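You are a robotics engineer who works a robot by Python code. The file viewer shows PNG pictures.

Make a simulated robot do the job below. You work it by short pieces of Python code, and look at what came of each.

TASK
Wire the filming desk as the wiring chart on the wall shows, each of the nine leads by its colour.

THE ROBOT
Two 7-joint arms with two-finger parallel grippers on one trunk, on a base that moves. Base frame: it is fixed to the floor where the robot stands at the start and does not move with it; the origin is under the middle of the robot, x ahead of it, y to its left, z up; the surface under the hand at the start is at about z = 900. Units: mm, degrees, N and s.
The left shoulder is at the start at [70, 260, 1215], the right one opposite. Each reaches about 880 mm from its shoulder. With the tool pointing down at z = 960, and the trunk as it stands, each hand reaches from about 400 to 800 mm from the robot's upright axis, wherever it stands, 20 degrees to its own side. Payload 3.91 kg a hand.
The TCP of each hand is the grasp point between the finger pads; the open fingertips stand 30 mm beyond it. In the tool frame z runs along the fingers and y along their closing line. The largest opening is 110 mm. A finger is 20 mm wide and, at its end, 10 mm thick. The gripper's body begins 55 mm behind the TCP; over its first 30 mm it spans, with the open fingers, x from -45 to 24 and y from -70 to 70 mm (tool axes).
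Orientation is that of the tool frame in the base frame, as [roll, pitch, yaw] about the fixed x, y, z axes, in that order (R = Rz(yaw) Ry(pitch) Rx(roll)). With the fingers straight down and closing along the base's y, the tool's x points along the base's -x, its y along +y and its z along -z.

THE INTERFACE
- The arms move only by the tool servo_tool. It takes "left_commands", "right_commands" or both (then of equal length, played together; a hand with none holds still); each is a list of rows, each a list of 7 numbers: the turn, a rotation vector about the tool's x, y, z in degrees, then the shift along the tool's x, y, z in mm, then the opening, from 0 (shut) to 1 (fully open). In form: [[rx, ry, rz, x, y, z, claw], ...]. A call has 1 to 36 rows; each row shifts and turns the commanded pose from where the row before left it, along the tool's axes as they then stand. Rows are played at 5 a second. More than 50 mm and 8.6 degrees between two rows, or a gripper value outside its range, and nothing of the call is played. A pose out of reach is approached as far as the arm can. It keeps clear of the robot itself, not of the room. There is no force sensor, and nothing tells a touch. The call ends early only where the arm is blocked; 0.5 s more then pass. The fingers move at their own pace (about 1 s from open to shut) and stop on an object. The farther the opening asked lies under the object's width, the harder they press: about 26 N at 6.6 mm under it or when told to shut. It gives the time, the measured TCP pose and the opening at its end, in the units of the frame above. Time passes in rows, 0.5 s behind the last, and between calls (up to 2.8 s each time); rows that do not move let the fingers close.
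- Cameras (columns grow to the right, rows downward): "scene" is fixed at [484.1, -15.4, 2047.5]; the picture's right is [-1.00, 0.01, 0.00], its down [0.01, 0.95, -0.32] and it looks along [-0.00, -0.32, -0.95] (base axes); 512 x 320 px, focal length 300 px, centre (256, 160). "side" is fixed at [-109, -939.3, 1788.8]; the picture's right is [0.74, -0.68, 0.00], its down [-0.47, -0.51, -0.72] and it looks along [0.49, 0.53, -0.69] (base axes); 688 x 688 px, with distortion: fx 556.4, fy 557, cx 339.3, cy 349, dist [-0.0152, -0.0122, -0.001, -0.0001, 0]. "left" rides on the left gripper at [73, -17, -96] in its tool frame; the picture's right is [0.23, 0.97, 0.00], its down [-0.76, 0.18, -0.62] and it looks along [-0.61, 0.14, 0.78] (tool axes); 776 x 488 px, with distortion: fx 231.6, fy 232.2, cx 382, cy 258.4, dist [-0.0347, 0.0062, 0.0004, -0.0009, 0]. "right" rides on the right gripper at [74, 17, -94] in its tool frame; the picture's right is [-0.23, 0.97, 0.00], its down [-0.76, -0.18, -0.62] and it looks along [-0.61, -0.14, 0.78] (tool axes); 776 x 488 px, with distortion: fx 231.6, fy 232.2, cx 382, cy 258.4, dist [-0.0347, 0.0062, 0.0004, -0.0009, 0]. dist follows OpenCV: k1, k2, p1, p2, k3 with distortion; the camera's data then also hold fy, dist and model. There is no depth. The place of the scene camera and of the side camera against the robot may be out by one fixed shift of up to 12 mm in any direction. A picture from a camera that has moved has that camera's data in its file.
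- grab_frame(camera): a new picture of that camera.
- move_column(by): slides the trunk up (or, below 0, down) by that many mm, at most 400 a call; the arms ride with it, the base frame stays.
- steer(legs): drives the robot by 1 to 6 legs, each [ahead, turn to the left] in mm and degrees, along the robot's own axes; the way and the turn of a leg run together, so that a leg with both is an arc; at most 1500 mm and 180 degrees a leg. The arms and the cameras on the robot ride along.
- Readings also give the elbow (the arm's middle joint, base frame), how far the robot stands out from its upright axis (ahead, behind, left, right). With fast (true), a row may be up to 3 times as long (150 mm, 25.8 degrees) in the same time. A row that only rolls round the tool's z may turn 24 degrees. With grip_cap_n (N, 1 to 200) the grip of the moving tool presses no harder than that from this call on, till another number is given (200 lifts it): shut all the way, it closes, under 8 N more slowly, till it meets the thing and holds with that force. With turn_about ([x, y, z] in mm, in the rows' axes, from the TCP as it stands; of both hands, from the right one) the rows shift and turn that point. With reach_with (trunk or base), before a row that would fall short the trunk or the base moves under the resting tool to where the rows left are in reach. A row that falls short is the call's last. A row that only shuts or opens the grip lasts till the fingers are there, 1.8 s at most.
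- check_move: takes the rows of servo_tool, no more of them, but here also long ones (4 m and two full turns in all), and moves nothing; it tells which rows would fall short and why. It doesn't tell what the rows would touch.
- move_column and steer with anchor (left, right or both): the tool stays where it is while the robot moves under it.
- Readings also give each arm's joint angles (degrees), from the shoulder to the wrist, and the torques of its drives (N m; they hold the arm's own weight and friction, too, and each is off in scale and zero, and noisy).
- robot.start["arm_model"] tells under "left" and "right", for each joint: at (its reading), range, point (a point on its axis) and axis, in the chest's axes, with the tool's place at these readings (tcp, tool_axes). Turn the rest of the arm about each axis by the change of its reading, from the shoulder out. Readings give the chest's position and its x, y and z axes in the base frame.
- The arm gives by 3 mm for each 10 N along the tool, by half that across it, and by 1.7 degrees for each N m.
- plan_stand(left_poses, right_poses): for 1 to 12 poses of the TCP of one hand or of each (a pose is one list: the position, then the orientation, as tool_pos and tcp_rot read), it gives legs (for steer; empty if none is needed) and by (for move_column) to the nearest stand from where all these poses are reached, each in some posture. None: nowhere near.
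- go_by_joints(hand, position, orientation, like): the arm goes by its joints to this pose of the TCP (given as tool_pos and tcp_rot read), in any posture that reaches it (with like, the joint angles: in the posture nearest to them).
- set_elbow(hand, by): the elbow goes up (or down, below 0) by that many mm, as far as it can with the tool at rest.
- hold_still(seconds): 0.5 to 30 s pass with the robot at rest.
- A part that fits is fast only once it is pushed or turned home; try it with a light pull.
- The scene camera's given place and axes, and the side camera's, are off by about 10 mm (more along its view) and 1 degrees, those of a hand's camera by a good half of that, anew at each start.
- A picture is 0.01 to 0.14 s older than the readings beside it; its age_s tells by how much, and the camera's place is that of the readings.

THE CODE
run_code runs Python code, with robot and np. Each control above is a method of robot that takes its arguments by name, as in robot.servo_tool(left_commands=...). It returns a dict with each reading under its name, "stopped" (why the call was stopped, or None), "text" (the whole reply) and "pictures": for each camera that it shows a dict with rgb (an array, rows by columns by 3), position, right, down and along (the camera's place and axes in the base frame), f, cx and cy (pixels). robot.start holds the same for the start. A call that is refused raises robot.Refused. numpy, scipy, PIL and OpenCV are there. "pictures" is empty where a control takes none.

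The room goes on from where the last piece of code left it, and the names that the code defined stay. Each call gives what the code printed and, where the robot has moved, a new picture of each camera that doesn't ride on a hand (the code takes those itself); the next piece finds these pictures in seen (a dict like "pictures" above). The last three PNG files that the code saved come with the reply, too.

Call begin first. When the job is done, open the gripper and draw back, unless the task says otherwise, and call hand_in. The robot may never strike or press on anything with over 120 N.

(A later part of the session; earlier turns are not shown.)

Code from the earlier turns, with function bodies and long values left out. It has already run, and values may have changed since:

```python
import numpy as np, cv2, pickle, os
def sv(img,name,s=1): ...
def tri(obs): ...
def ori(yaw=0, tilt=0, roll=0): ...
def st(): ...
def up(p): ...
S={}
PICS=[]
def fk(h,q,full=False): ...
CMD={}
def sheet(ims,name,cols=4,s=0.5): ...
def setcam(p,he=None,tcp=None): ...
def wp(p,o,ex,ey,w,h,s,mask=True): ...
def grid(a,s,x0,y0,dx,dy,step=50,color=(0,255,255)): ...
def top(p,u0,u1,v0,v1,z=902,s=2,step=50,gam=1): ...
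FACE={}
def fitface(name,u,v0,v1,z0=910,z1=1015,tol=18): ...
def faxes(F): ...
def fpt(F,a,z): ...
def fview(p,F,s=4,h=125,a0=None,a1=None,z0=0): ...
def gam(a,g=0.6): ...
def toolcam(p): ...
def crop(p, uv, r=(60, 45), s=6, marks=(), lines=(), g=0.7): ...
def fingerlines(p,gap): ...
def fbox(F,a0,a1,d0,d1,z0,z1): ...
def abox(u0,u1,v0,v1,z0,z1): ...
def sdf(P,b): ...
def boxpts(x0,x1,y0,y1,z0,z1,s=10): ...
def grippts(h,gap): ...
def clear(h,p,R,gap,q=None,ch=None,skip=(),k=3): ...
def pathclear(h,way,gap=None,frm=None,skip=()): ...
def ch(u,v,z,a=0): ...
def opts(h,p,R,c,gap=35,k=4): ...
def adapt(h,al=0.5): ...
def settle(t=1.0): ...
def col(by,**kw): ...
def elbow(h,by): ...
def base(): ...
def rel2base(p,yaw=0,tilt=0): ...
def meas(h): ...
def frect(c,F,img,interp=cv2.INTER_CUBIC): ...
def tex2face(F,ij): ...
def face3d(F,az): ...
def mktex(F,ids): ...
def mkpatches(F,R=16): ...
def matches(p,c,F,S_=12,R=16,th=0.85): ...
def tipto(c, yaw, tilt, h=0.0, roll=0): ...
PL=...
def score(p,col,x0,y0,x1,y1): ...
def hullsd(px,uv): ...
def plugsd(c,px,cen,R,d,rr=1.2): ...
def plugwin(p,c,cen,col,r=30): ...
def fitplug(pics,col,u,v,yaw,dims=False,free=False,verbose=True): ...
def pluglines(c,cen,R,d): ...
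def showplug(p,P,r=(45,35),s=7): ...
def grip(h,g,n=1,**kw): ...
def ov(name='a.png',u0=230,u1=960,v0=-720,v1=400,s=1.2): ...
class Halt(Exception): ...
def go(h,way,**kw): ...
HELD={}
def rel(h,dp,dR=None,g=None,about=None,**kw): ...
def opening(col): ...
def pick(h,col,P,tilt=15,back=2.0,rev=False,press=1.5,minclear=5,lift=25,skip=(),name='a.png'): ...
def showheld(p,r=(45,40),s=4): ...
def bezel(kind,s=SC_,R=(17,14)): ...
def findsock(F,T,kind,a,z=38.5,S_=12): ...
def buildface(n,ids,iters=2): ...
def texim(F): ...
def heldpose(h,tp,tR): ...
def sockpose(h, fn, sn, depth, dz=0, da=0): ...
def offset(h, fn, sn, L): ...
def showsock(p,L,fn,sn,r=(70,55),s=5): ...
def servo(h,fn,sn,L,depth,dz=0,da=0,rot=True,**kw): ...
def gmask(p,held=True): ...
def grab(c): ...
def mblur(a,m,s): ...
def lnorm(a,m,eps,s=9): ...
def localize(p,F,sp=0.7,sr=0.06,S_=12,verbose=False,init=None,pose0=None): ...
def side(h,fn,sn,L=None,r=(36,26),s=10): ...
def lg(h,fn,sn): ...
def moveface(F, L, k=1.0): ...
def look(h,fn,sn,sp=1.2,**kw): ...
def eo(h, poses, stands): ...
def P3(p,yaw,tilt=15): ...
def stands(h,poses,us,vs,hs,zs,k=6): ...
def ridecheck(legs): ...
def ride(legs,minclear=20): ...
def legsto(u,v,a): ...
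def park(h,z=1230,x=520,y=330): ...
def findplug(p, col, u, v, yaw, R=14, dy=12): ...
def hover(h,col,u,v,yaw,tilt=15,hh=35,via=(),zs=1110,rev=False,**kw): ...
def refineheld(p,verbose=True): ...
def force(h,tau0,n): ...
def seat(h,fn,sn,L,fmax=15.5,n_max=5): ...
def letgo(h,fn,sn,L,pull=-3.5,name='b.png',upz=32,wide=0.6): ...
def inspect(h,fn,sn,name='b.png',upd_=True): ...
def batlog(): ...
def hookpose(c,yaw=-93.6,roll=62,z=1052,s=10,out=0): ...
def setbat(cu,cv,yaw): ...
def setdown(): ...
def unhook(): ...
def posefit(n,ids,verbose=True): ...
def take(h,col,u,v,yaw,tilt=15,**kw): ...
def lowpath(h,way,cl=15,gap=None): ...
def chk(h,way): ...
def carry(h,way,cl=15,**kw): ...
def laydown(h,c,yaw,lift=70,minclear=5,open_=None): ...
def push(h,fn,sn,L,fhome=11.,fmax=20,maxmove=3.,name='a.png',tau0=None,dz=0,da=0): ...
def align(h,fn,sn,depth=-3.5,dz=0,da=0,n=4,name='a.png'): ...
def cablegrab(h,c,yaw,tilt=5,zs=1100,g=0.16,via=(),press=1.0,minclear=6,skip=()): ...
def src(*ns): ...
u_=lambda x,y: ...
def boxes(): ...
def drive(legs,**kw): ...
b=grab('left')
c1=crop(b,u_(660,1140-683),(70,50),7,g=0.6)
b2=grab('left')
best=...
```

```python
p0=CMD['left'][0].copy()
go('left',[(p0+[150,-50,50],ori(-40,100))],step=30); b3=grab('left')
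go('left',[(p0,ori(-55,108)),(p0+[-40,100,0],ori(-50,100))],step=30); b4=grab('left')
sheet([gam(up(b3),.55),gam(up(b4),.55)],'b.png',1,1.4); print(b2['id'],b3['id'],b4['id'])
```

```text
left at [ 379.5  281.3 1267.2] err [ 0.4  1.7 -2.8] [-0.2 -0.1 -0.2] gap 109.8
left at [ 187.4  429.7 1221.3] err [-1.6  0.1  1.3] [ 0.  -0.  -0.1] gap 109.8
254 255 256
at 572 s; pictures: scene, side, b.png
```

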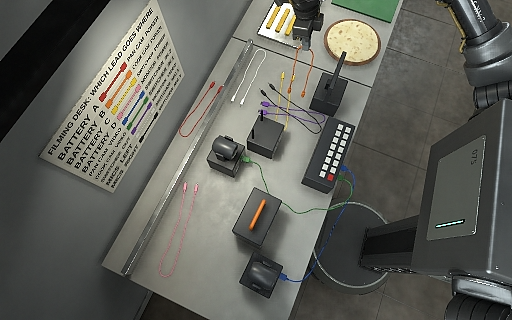

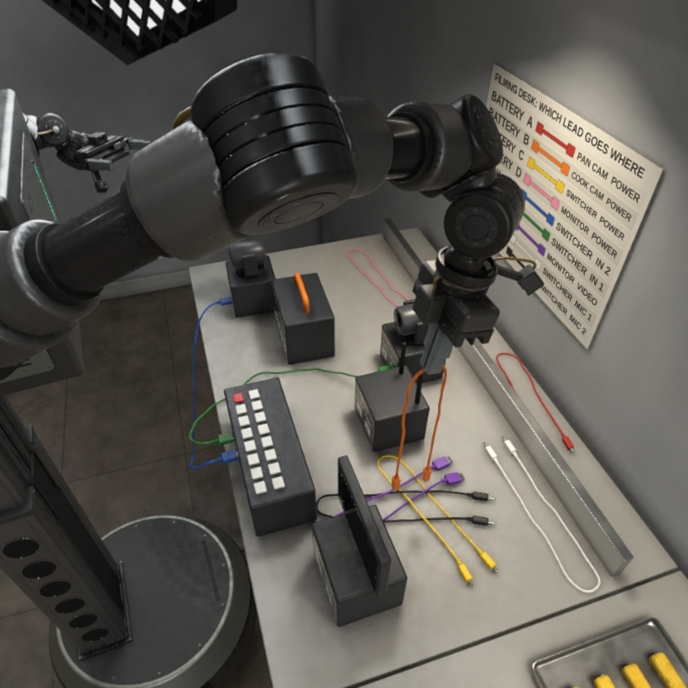

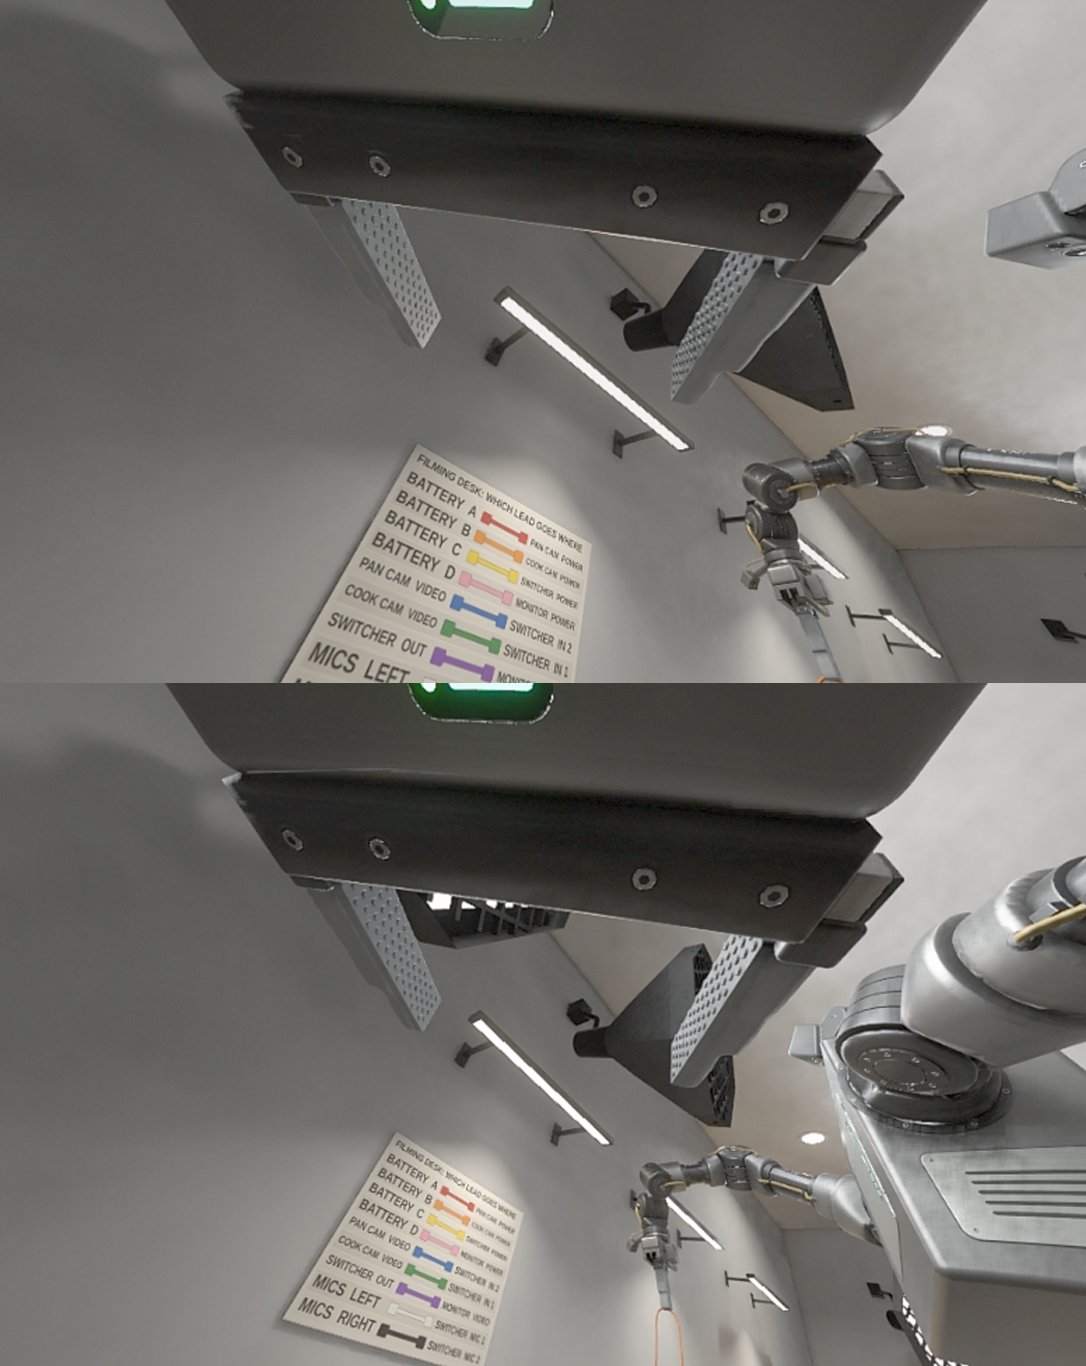

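```python
B2,B3,B4=[setcam(PICS[i]) for i in (254,255,256)]
uv0=np.array(u_(640,1090-683)); cr=lambda x,y:(uv0[0]+110-x/5,uv0[1]+90-y/5)
print('front bottom',tri([(B2,cr(762,725)),(B3,u_(854,409)),(B4,u_(730,1126-683))]))
print('back bottom',tri([(B2,cr(680,718)),(B3,u_(823,410)),(B4,u_(710,1125-683))]))
print('neck end',tri([(B2,cr(195,378)),(B3,u_(624,338)),(B4,u_(573,1042-683))]))
print('top',tri([(B2,cr(685,37)),(B4,u_(703,945-683))]))
print('strip R',tri([(B2,cr(285,770)),(B3,u_(686,447)),(B4,u_(607,1142-683))]))
print('strip L',tri([(B3,u_(502,295)),(B4,u_(474,1018-683))]))
go('left',[((220,330,1200),ori(-60,85)),([228,423,1150],ori(-20,30)),rel2base((300,550,1030),0,5)],step=35); st()
```

```text
front bottom (array([ 386.80681929, -640.7276314 , 1809.6145521 ]), [[0.0, -0.3], [0.2, 0.5], [-0.1, -0.1]])
back bottom (array([ 445.96482304, -608.12716877, 1804.89033536]), [[-0.7, 0.0], [0.1, -0.1], [0.6, 0.0]])
neck end (array([ 947.68660408, -367.78328168, 2185.38771885]), [[0.2, 0.1], [0.2, -0.0], [-0.4, -0.1]])
top (array([ 248.80806599, -159.74519288, 2193.70599925]), [[-0.2, -0.0], [0.2, 0.0]])
strip R (array([ 781.61266162, -494.28003406, 1722.59366349]), [[-0.3, 0.4], [0.2, -0.2], [0.0, -0.3]])
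strip L (array([ 783.69468084,  203.47810666, 1716.08077163]), [[0.4, -0.1], [-0.3, 0.0]])
left at [ 229.6  422.5 1030.2] err [1.6 0.4 0.2] [ 0.4 -0.4  0.3] gap 109.8
left [ 229.6  422.5 1030.2] ytr [4.5 5.4 0.4] gap 109.8 q [92.8, 91.7, -122.7, 116.2, -57.7, -15.1, 110.7] elb [  12.  492. 1406.]
right [ 560.4 -471.  1300.6] ytr [-177.3   10.     0. ] gap 3.0 q [127.5, 25.4, -144.0, 79.1, -70.6, 46.3, -47.5] elb [ 361. -529. 1615.]
base [ -31. -148.] 4.2 chest z 1422.5 t 577.2 None
at 577 s; pictures: scene, side
```

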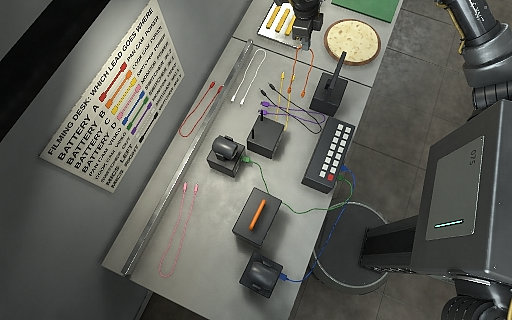

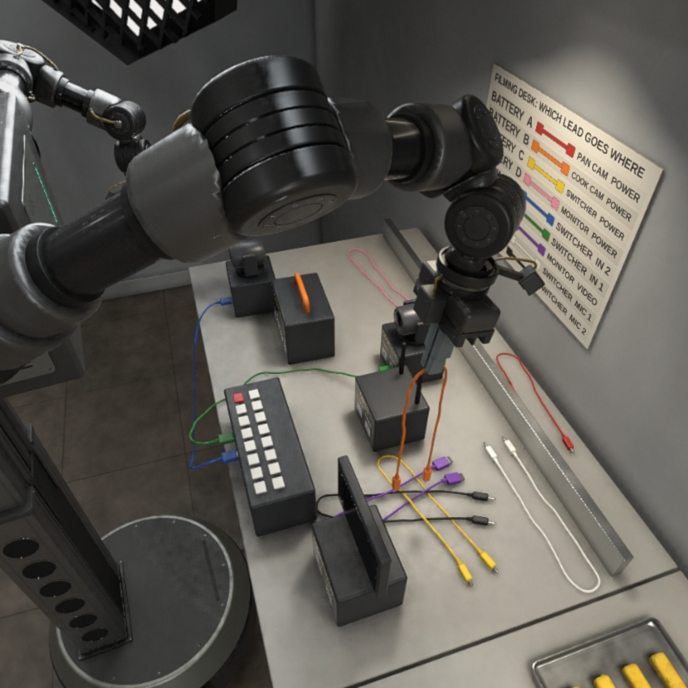

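```python
_boxes1=boxes
def boxes():
    B=_boxes1(); B['lampB']=abox(200,955,-1200,-130,1800,2800); B['strip']=abox(765,955,-510,220,1690,1760); return B
for z in (1425,1350,1300,1250,1200):
  for tl in (10,0,-10):
    mg,Q=eo('right',[P3((520,-440,1360),183,tl),P3((600,-440,1360),183,tl)],[(-31,-148,4,z)])
    print(z,tl,np.round(mg[0]),np.round(Q[0][0]),[round(z+fk('right',q,True)[2][3][2]) for q in Q[0]])
```

```text
1425 10 [ 8. -1.] [ 135.   26. -139.   87.  -76.   48.  -43.] [1655, 1611]
1425 0 [11. 10.] [ 137.   33. -133.   97.  -73.   36.  -34.] [1651, 1632]
1425 -10 [13. 14.] [ 138.   39. -128.  106.  -71.   24.  -27.] [1642, 1630]
1350 10 [ 1. -1.] [ 141.   19. -146.   77.  -83.   60.  -56.] [1617, 1612]
1350 0 [9. 1.] [ 145.   27. -138.   89.  -75.   47.  -42.] [1620, 1588]
1350 -10 [11. 11.] [ 146.   34. -131.   99.  -73.   35.  -33.] [1610, 1596]
1300 10 [-1. -1.] [ 145.   11. -146.   70.  -83.   72.  -70.] [1593, 1606]
1300 0 [ 2. -1.] [ 148.   22. -141.   80.  -82.   54.  -52.] [1589, 1560]
1300 -10 [10.  7.] [ 151.   29. -136.   92.  -74.   42.  -39.] [1589, 1568]
1250 10 [-1. -1.] [ 157.    2. -146.   77.  -68.   88.  -65.] [1588, 1584]
1250 0 [-1. -1.] [ 151.   14. -146.   70.  -83.   66.  -65.] [1562, 1563]
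1250 -10 [ 7. -1.] [ 155.   24. -140.   83.  -77.   51.  -47.] [1561, 1527]
1200 10 [-1. -1.] [ 167.   -2. -146.   83.  -40.   95.  -50.] [1562, 1421]
1200 0 [-1. -1.] [ 159.    4. -146.   71.  -75.   84.  -69.] [1545, 1541]
1200 -10 [-1. -1.] [ 156.   16. -146.   70.  -83.   60.  -61.] [1527, 1516]
at 577 s; pictures: none, as the robot has not moved
```

```python
go('right',[([530,-430,1335],ori(183,-3))],step=12)
go('left',rel2base((300,550,1100),0,5))
col(-70,anchor='right'); go('right',[([515,-415,1350],ori(183,-3))],step=12); st()
print(ridecheck([[0,34]]))
ride([[0,12]]); ride([[0,22]]); st()
```

```text
right at [ 531.  -431.2 1336.5] err [ 1.  -1.2  1.5] [ 0.1  0.2 -0.2] gap 3.0
left at [ 227.3  420.6 1099.3] err [-0.7 -1.5 -0.7] [0.3 0.1 0.5] gap 109.8
col 1355.9 None
right at [ 513.9 -413.9 1349.5] err [-1.1  1.1 -0.5] [-0.   0.3  0.5] gap 3.0
left [ 227.6  420.5 1028.1] ytr [4.5 4.7 0.2] gap 109.8 q [100.2, 95.7, -113.5, 121.8, -74.8, -10.1, 115.3] elb [ -10.  494. 1344.]
right [ 513.9 -413.9 1349.5] ytr [-176.5   -2.7    0. ] gap 3.0 q [142.0, 30.3, -128.9, 96.4, -76.1, 39.6, -32.9] elb [ 295. -558. 1613.]
base [ -31. -148.] 4.2 chest z 1355.9 t 583.9 None
((104, 'lampB', 'elbow', 'right'), array([ -31., -148.,   38.]))
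base [ -27. -147.] 16.0 None
base [ -28. -152.] 38.3 None
left [-138.8  467.5 1029.8] ytr [38.7  5.  -0.2] gap 109.8 q [100.0, 96.0, -113.2, 121.5, -74.6, -9.7, 114.8] elb [-377.  388. 1342.]
right [ 568.8  -64.7 1349.9] ytr [-142.5   -3.     0.2] gap 3.1 q [142.0, 30.2, -128.8, 96.5, -76.2, 39.4, -32.7] elb [ 471. -307. 1611.]
base [ -28. -152.] 38.3 chest z 1355.6 t 591.0 None
at 591 s; pictures: scene, side
```

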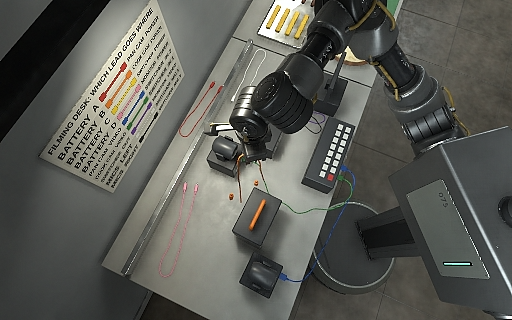

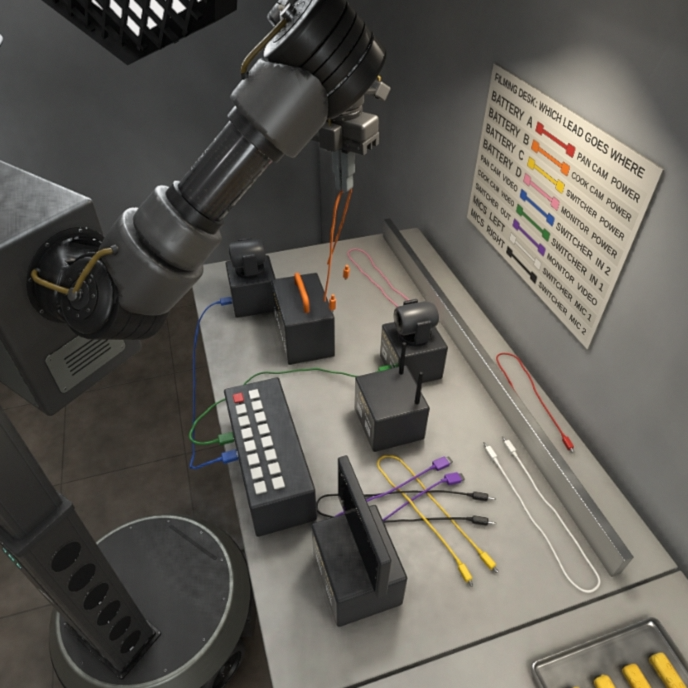

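```python
settle(2)
go('right',[([590,-45,1340],ori(205,-3))],step=10)
ride([[80,0]]); go('right',[([648,20,1270],ori(190,-3))],step=10)
drive([[88,7]],anchor='right'); st()
W=[([650,45,1215],ori(180,0)),([650,90,1150],ori(180,0)),([650,200,1040],ori(180,0)),([652,320,935],ori(180,0))]
print(pathclear('right',W),chk('right',W))
```

```text
right at [ 591.8  -44.5 1339.3] err [ 1.8  0.5 -0.7] [-0.2 -0.2  0.3] gap 3.1
base [  36. -103.] 38.4 None
right at [ 646.9   20.4 1271.1] err [-1.1  0.4  1.1] [-0.  -0.4  0.2] gap 3.1
base [102. -43.] 45.6 None
left [ -84.1  556.7 1030.3] ytr [46.1  4.9 -0.3] gap 109.8 q [99.4, 95.9, -112.6, 121.4, -74.5, -9.5, 115.0] elb [-312.  451. 1344.]
right [ 646.2   19.5 1271. ] ytr [-169.7   -3.1    0. ] gap 3.1 q [142.4, 46.6, -126.8, 124.4, -75.5, 27.2, 15.2] elb [ 648. -224. 1564.]
base [102. -43.] 45.6 chest z 1356.7 t 607.2 None
[(87, 'strip', 'elbow'), (99, 'strip', 'elbow'), (93, 'bat', 'finger'), (94, 'bat', 'body')] every row is in reach
at 607 s; pictures: scene, side
```

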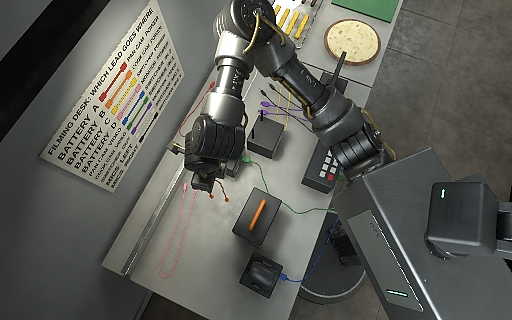

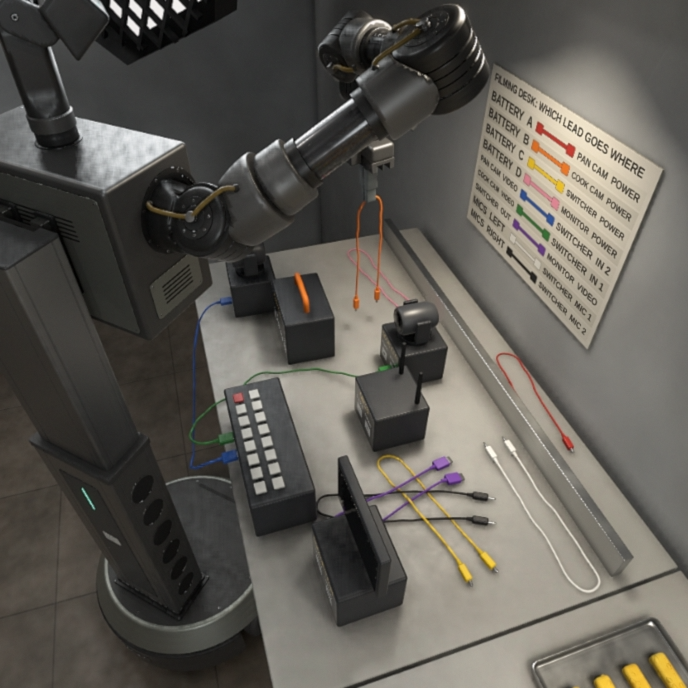

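```python
R=ori(180,0)
go('right',[([648,35,1235],R)],step=8); settle(1.5)
go('right',[([648,55,1205],R),([648,110,1165],R),([648,200,1085],R),([648,285,995],R)],step=8)
settle(1); a=grab('right'); b=grab('scene')
sv(top(b,400,900,-200,420,s=1.5),'a.png'); sv(up(a),'b.png',1.3)
```

```text
right at [ 649.6   34.8 1235.5] err [ 1.6 -0.2  0.5] [-0.2 -0.   0.1] gap 3.1
right at [647.8 285.8 996.9] err [-0.2  0.8  1.9] [-0.2 -0.   0.2] gap 3.1
at 621 s; pictures: scene, side, a.png, b.png
```

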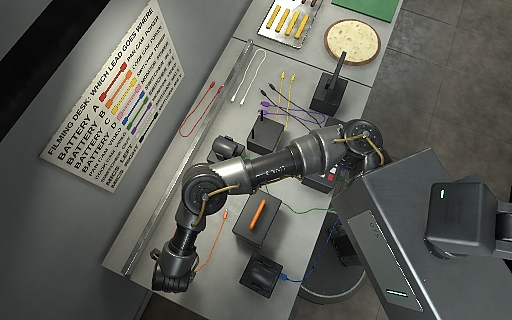

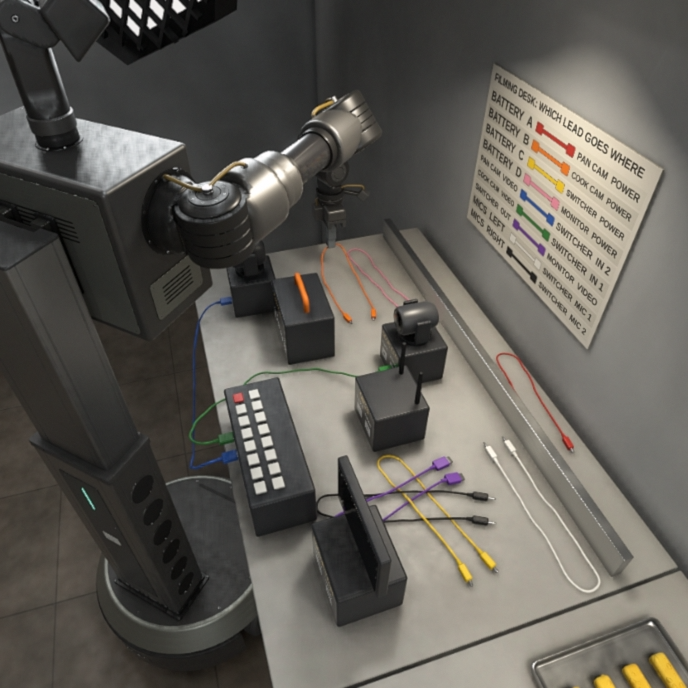

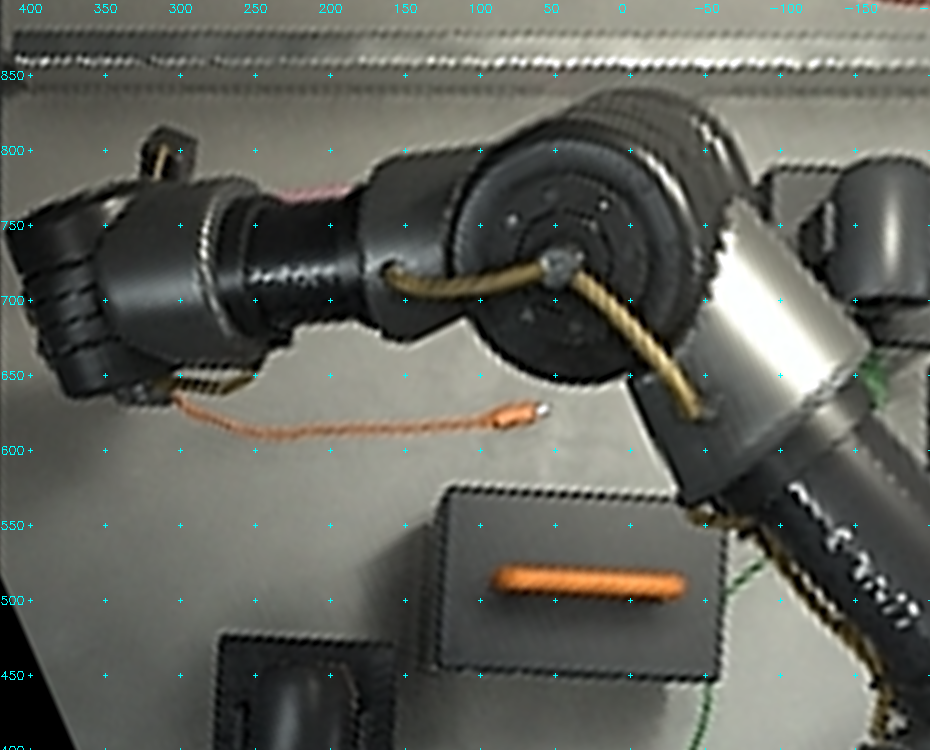

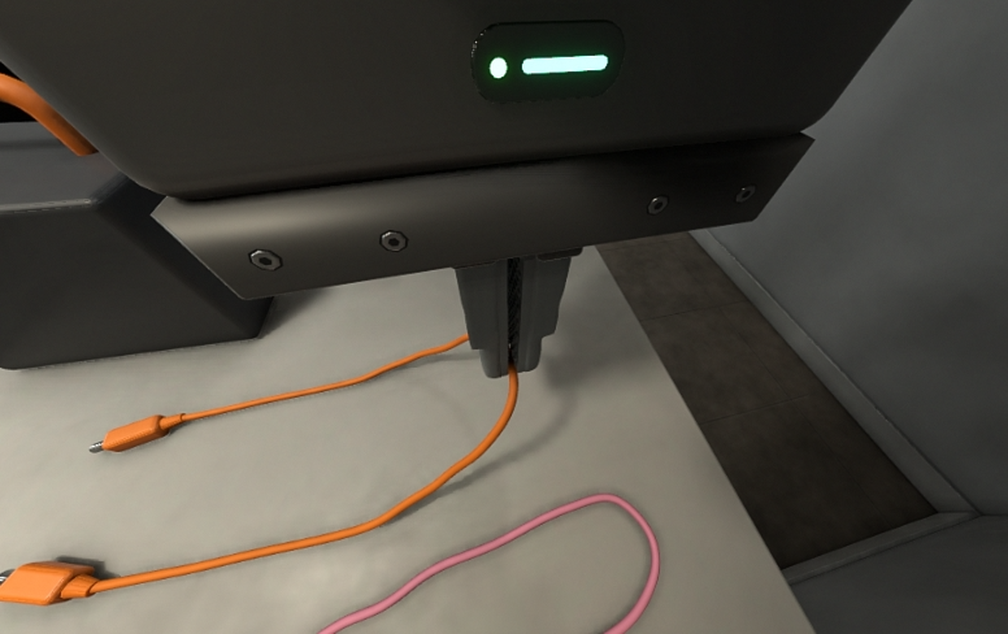

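```python
go('right',[([645,312,935],R)],step=8); grip('right',0.25); rel('right',[0,0,60],step=15); grip('right',0.8)
ids=[]
for p,yw,tl in [((650,130,1030),180,0),((650,90,1110),180,0)]:
    go('right',[(p,ori(yw,tl))],step=25); ids.append(grab('right')['id'])
sheet([top(i,560,840,-30,380,s=2.4) for i in ids],'a.png',1,1); print(ids)
```

```text
right at [647.3 311.5 937.5] err [ 2.3 -0.5  2.5] [ 0.4 -0.  -0.3] gap 2.9
right at [ 649.4  131.1 1029.2] err [-0.6  1.1 -0.8] [-0.  -0.1 -0.2] gap 88.0
right at [ 651.9   89.7 1108.9] err [ 1.9 -0.3 -1.1] [-0.1  0.  -0.2] gap 88.0
[259, 260]
at 630 s; pictures: scene, side, a.png
```

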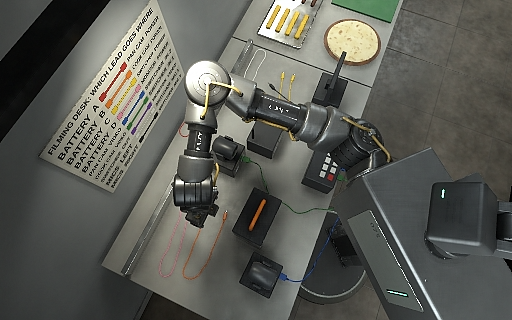

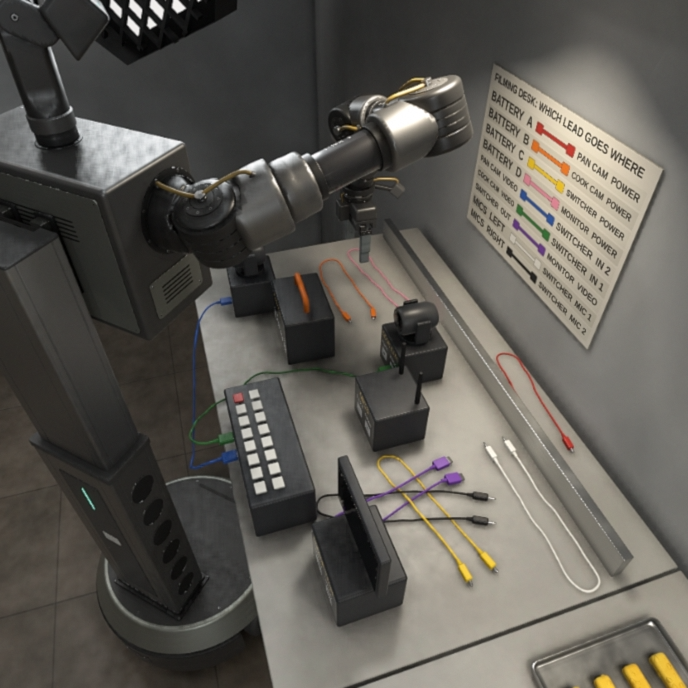

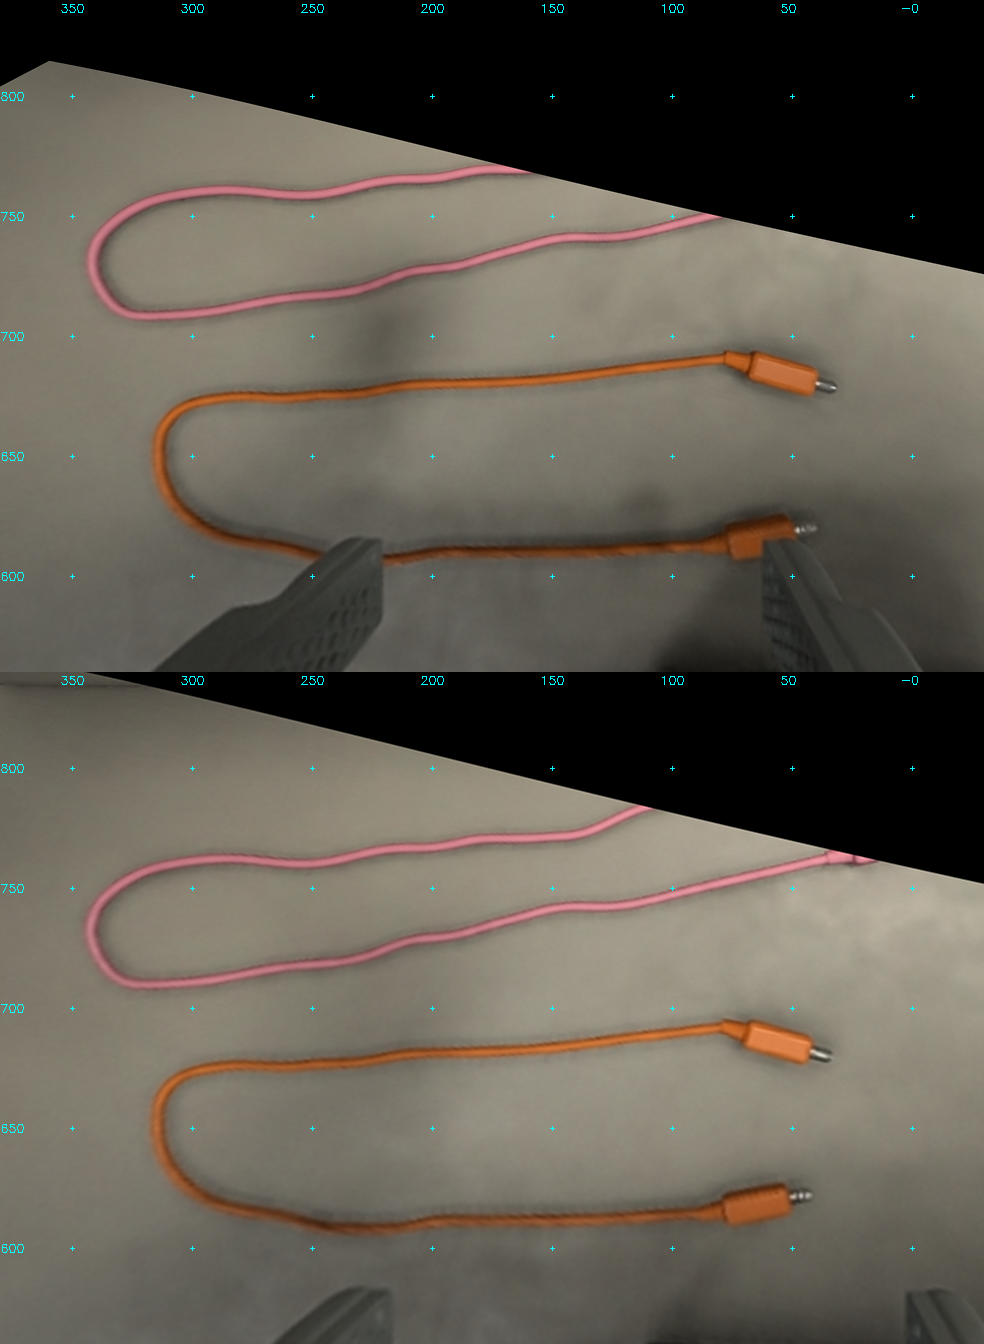

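```python
for p,yw,tl in [((680,58,1000),180,0),((700,58,970),180,10),((735,55,965),180,25)]:
    go('right',[(p,ori(yw,tl),0.62)],step=25,minclear=8); ids.append(grab('right')['id'])
P=fitplug([PICS[i] for i in ids],'orange',686,56,-103,dims=True)
P2=fitplug([PICS[i] for i in ids[1:]],'orange',619,65,-79,dims=True)
sheet([showplug(PICS[i],P,(48,26),8) for i in ids[2:]]+[showplug(PICS[i],P2,(48,26),8) for i in ids[2:]],'a.png',2,0.8)
```

```text
right at [678.7  56.9 999.8] err [-1.3 -1.1 -0.2] [-0.1 -0.1 -0.2] gap 67.8
right at [698.7  57.4 971.9] err [-1.3 -0.6  1.9] [0.3 0.  0.1] gap 67.8
right at [734.4  55.9 964.2] err [-0.6  0.9 -0.8] [-0.1  0.5  0.1] gap 67.8
orange plug [ 684.97   56.8  -105.86   28.65   10.98   11.62] rms 0.3 n 3164
orange plug [618.44  65.35 -81.01  27.27   8.6   13.04] rms 0.25 n 1683
at 634 s; pictures: scene, side, a.png
```

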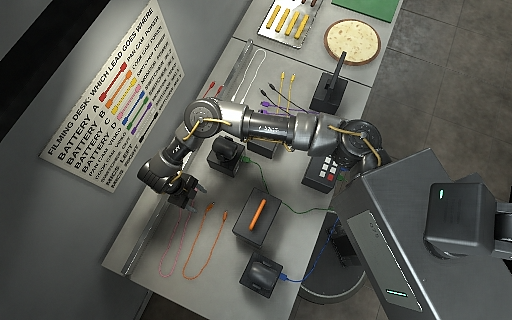

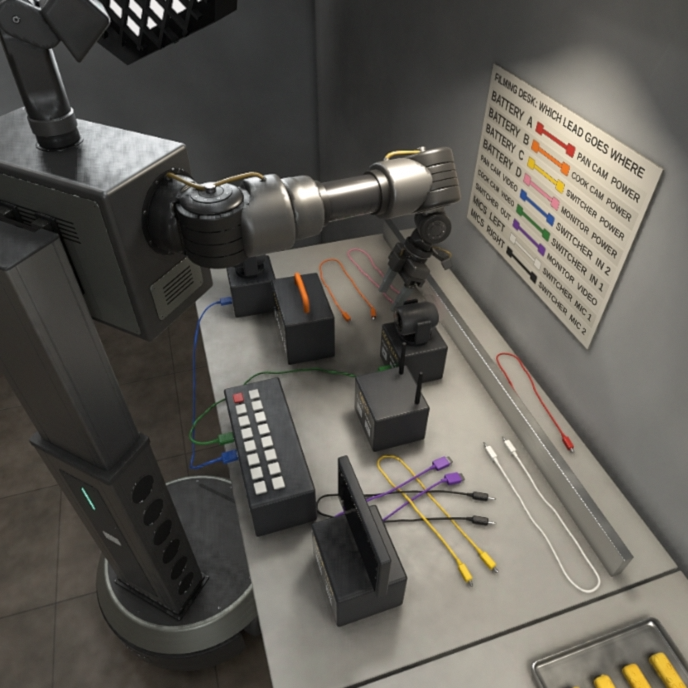

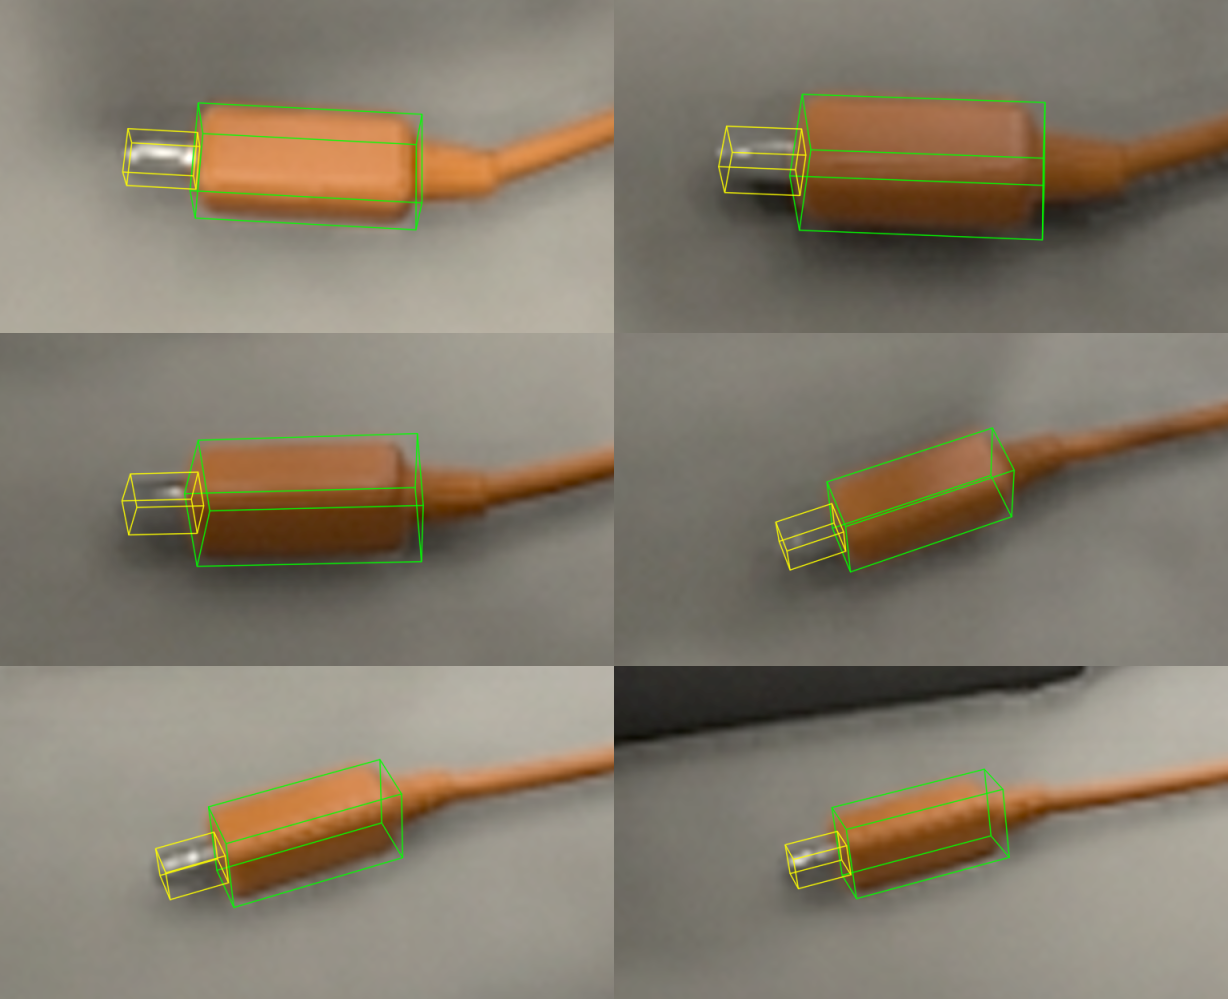

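```python
PL['pow'].update(L=27.,W=11.,H=11.,pin=9.5)
go('right',[([680,55,1080],ori(180,10)),([640,30,1200],ori(160,5)),([610,-20,1230],ori(70,5),0.5)],step=35); st()
stands('left',[P3(tipto((685,57),-105,20,0)[0],-105,20),P3(tipto((685,57),-105,20,180)[0],-105,20),P3((610,-112,966),-1.4,20),P3((590,-112,1100),-1.4,20)],[20,50,80,110],[-260,-217,-180,-140],[-10,0,10],[1250,1300,1356],k=6)
```

```text
right at [ 609.7  -21.6 1230.5] err [-0.3 -1.6  0.5] [ 0.2 -0.3 -0.1] gap 55.2
left [ -86.1  556.7 1029.8] ytr [46.   4.9 -0.4] gap 109.8 q [96.4, 95.8, -109.8, 121.5, -74.2, -9.3, 115.1] elb [-309.  451. 1346.]
right [ 609.7  -21.6 1230.5] ytr [69.9  5.3 -0.2] gap 55.2 q [139.6, 57.1, -121.4, 139.6, -75.3, 20.9, 144.4] elb [ 662. -276. 1518.]
base [102. -43.] 45.6 chest z 1355.7 t 638.7 None
(20, -260, 0, 1356) [ 3. 11. 18.  3.] [  96   22 -100  103  -77  -16  169]
(50, -217, 10, 1300) [ 6.  9. 12.  1.] [103   4 -97  96 -79  -8 171]
(50, -260, 10, 1300) [ 1.  4. 14.  4.] [  84    3 -146   23  -41   65   24]
(50, -217, 10, 1250) [10.  5.  8.  1.] [109   4 -97  96 -79  -1 171]
(20, -260, 0, 1300) [10.  8. 11.  1.] [ 104   22 -101  105  -79   -9  171]
(20, -260, 0, 1250) [13.  2.  8.  1.] [ 111   22 -101  105  -79   -2  171]
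at 639 s; pictures: scene, side
```

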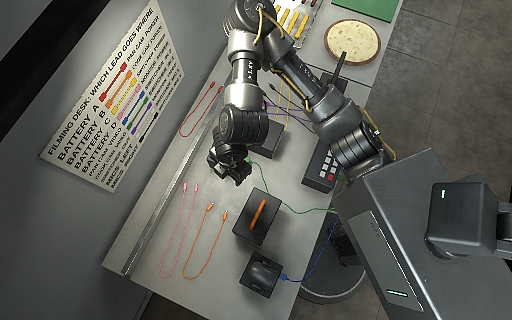

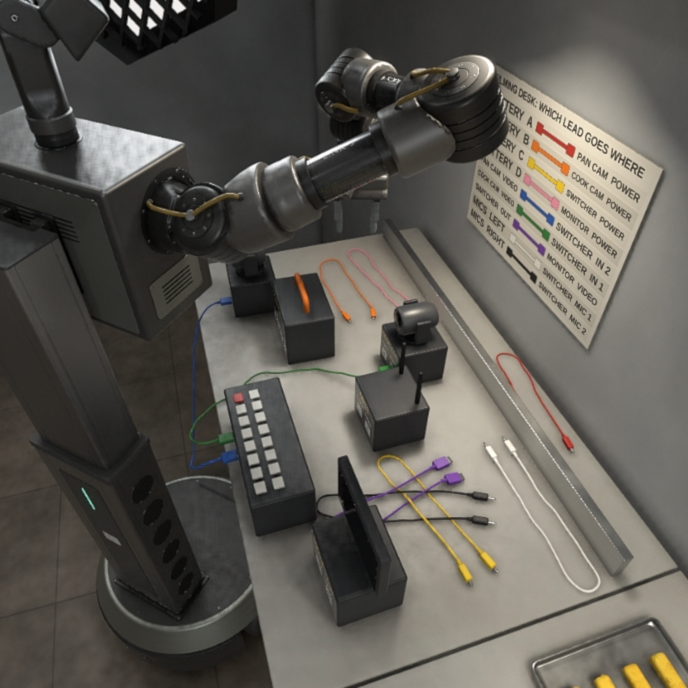

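```python
F=FACE['cook']; sp=face3d(F,F['sock']['POWER']); print(sp)
for tl in (14,17,20):
    R=ori(-1.4,tl); p=sp-[15.5,0,0]-R[:,2]*26.5; print(tl,np.round(p),clear('left',p,R,22))
tl=17
stands('left',[P3(tipto((685,57),-105,tl,0)[0],-105,tl),P3(tipto((685,57),-105,tl,120)[0],-105,tl),P3((620,-112,964),-1.4,tl),P3((590,-112,1060),-1.4,tl)],[0,30,60,90,120],[-340,-300,-260,-217,-180],[-10,0,10,20],[1250,1300,1356,1400],k=8)
```

```text
[ 648.5259131  -112.47855404  938.53567954]
14 [ 627. -112.  964.] [(0, 'cookhead', 'bump'), (5, 'cook', 'finger'), (34, 'bat', 'body')]
17 [ 625. -112.  964.] [(4, 'cookhead', 'bump'), (5, 'cook', 'finger'), (29, 'bat', 'body')]
20 [ 624. -112.  963.] [(5, 'cook', 'finger'), (9, 'cookhead', 'bump'), (24, 'bat', 'body')]
(30, -340, -10, 1400) [16. 22. 26.  9.] [  91   46 -111  113  -66  -23  163]
(60, -340, 0, 1400) [ 8. 20. 24.  9.] [  75   21 -139   25  -41   54   14]
(0, -340, -10, 1300) [10.  8. 19.  8.] [ 108   45 -115  112  -69   -9  164]
(90, -340, 10, 1356) [ 7. 15. 21.  8.] [  80   11 -140   26  -46   55   13]
(0, -300, -10, 1400) [ 6. 19. 25.  9.] [  73   27 -141   20  -34   59   22]
(0, -300, -10, 1356) [13. 18. 20.  6.] [  96   40 -108  109  -71  -17  166]
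(0, -260, -10, 1400) [13. 23. 22.  6.] [  86   34 -102  103  -73  -22  166]
(30, -300, 0, 1356) [ 6. 14. 21.  7.] [  79   17 -141   24  -43   57   18]
at 639 s; pictures: none, as the robot has not moved
```

```python
ride([[-330,0],[0,-50]])
go('right',rel2base((480,-330,1230),20,5),step=35)
go('left',[rel2base((420,480,1150),-10,5),rel2base((520,260,1190),-30,5)],step=35)
col(1395-S['chest position'][2])
ride(legsto(20,-290,-8)); st()
```

```text
base [-130. -275.] -4.5 None
right at [ 325.1 -644.1 1229.6] err [ 2.2 -1.9 -0.4] [-0.  -0.2  0.2] gap 55.2
left at [ 408.9  -56.9 1190. ] err [-0.1  0.2  0. ] [0.2 0.1 0. ] gap 109.8
col 1394.0 None
base [  21. -293.] -8.0 None
left [ 570.8 -105.6 1228. ] ytr [-38.2   4.8   0. ] gap 109.8 q [119.9, 35.7, -117.6, 109.3, -69.6, 16.4, 131.8] elb [ 438.  112. 1542.]
right [ 452.3 -685.9 1269.3] ytr [12.1  5.2  0.1] gap 55.2 q [130.5, 45.3, -122.5, 115.8, -72.4, 20.1, 136.6] elb [ 240. -838. 1569.]
base [  21. -293.] -8.0 chest z 1394.0 t 656.6 None
at 657 s; pictures: scene, side
```

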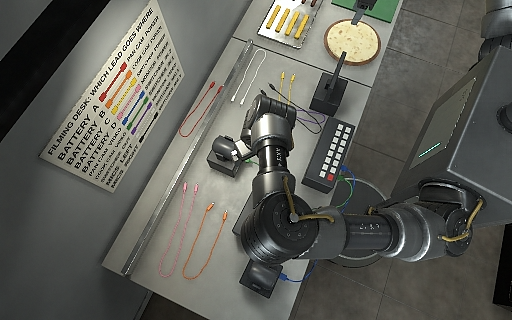

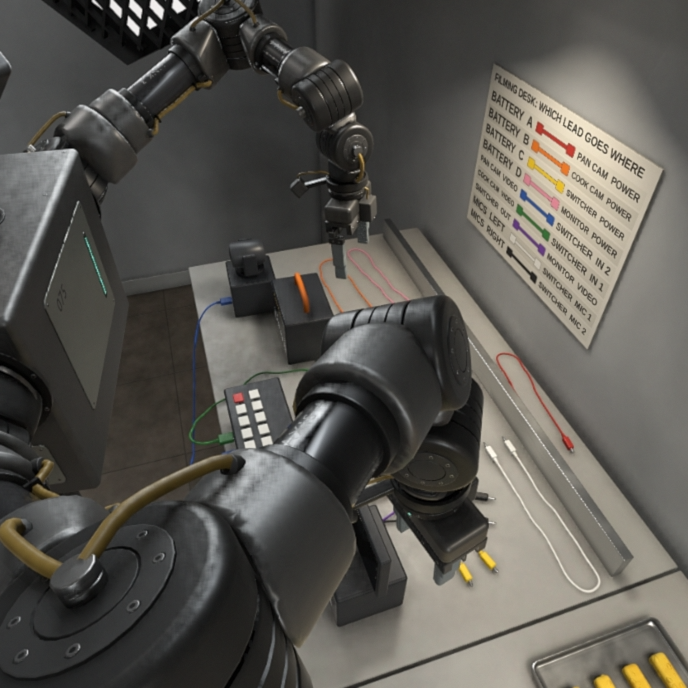

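```python
b,c=take('left','orange',685,57,-105,tilt=20,via=[([630,20,1160],ori(-80,12),0.3)],zs=1060); print(HELD['left']['c'])
```

```text
left at [688.1  66.2 967.8] err [0.8 0.6 1.2] [-0.1  0.2 -0.1] gap 22.1
orange plug [ 686.27   54.78 -106.37] rms 0.26 n 632
orange plug [ 686.26   54.75 -106.36] rms 0.27 n 631
orange plug [ 687.23   54.46 -105.88] rms 0.27 n 636
gap 10.9 TCP z 931.8 expected 931.6 pitch 19.9
in grip: along,left [0.06 0.25] rms 0.36 206
[-2.00519495  0.15       27.77151798]
at 664 s; pictures: scene, side, a.png
```

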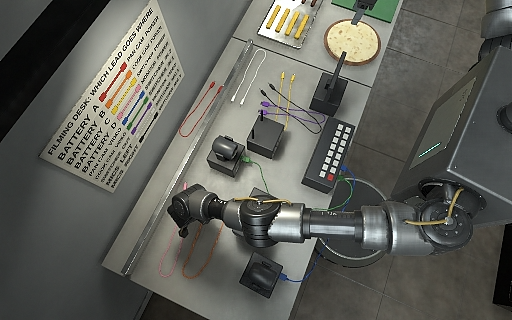

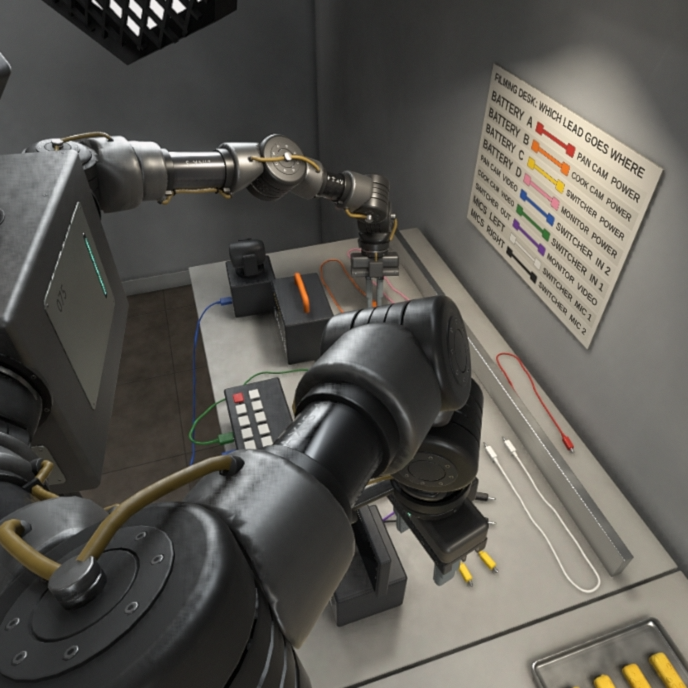

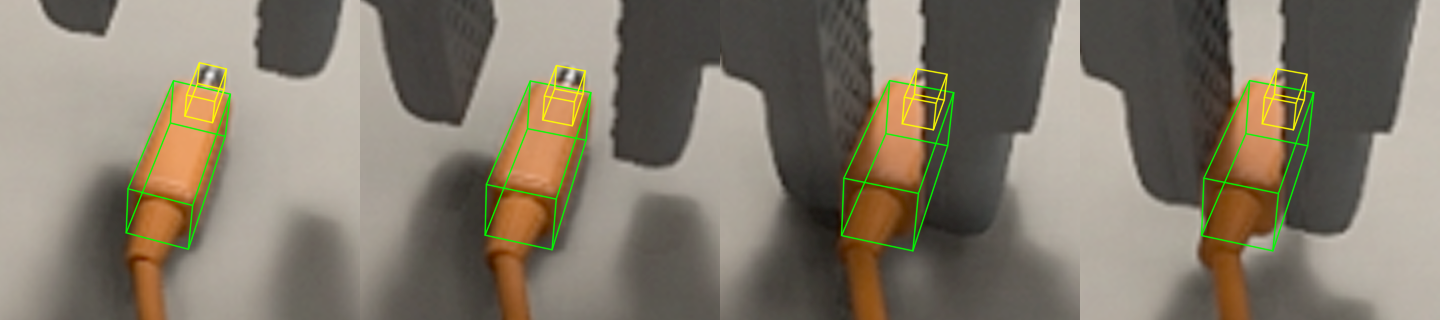

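```python
PL['pow'].update(W=11.6,H=11.6); H=HELD['left']; H['d']=dict(PL['pow']); H['c']=H['c']+ori(0,20).T@[0,0,0.3]
p,R=sockpose('left','cook','POWER',-12); print(np.round(p))
carry('left',[([640,0,985],ori(-100,20)),([600,-60,990],ori(-70,20)),([585,-105,985],ori(-30,20)),(p+[-12,0,8],R)],cl=14)
go('left',(p,R),step=10,minclear=8)
L=align('left','cook','POWER')
```

```text
[ 602. -112.  964.]
path z [ 967  973  979  985  991  997  997  997 1005 1019 1023 1028 1028 1028 1027 1021  999  995  997  997]
left at [ 590.3 -113.   995.2] err [ 0.1 -1.5 -1.5] [ 0.4 -0.1  0. ] gap 10.8
NOT MOVED, clearance [(3, 'bat', 'body')]
Traceback (most recent call last):
  File "code138", line 4, in <module>
    go('left',(p,R),step=10,minclear=8)
    ~~^^^^^^^^^^^^^^^^^^^^^^^^^^^^^^^^^
  File "code49", line 5, in go
    if not _go(h,way,**kw): raise Halt('move not made or stopped')
                            ^^^^^^^^^^^^^^^^^^^^^^^^^^^^^^^^^^^^^^
Halt: move not made or stopped
at 668 s; pictures: scene, side
```

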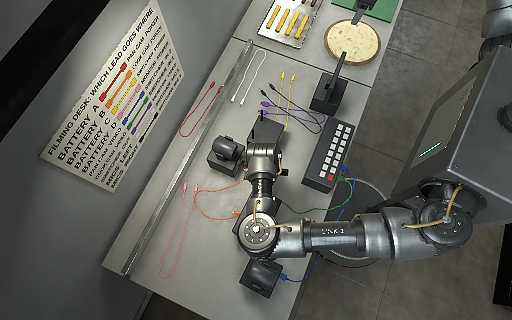

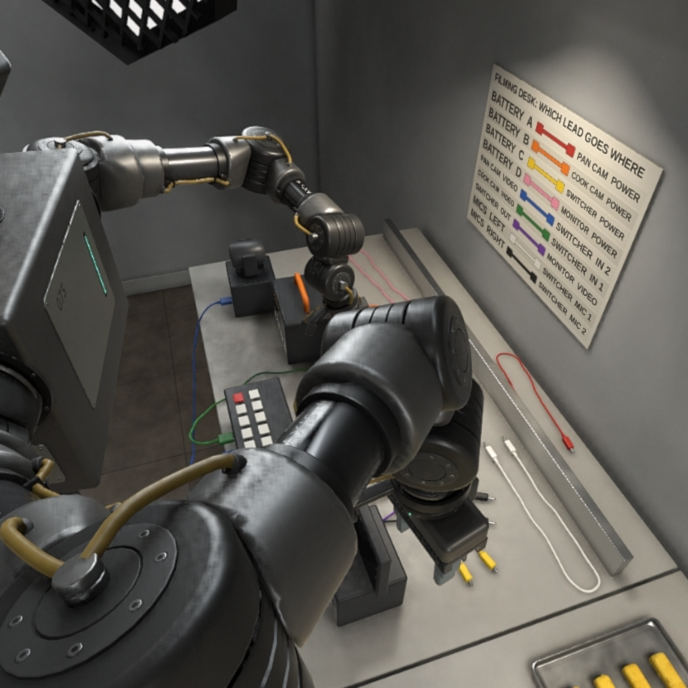

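```python
p,R=sockpose('left','cook','POWER',-7)
go('left',[(p+[0,0,32],R),(p+[0,0,18],R)],step=8,minclear=8)
L=look('left','cook','POWER',2.0,sy=1.0,S_=18)
go('left',(p,R),step=8,minclear=6)
L=align('left','cook','POWER'); sv(up(L['pic']),'b.png',1.3)
```

```text
left at [ 607.6 -113.   981.7] err [ 0.4 -1.3  0. ] [-0.1 -0.2 -0.2] gap 10.8
depth,right,up [-7.35  1.01 17.89] ypr [-0.1 -0.1 -0. ] n 73 med 0.62 d [-0.8 -0.4  0.3  0. ] sd [0.2  0.06 0.1  0.17]
left at [ 607.1 -112.9  963.9] err [-0.1 -1.2  0.2] [-0.  -0.2 -0.1] gap 10.8
depth,right,up [-7.85  0.79 -0.47] ypr [-0.1 -0.2  0. ] n 50 med 0.75 d [ 0.2  0.5 -0.8 -0. ] sd [0.21 0.06 0.1  0.19]
face [ 647.7 -137.8  900. ] -1.39
depth,right,up [-3.58 -0.06  0.51] ypr [ 0.3  0.4 -0.3] n 59 med 0.56 d [-0.7 -0.3 -0.3  0.2] sd [0.16 0.05 0.09 0.16]
depth,right,up [-3.21 -0.05  0.73] ypr [ 0.4  0.4 -0.3] n 59 med 0.56 d [-0.3 -0.4 -0.2  0.1] sd [0.16 0.05 0.08 0.16]
depth,right,up [-3.26 -0.11 -0.09] ypr [ 0.4  0.4 -0.2] n 62 med 0.52 d [-0.1 -1.5  0.5  0. ] sd [0.16 0.05 0.09 0.16]
at 672 s; pictures: scene, side, a.png, b.png
```

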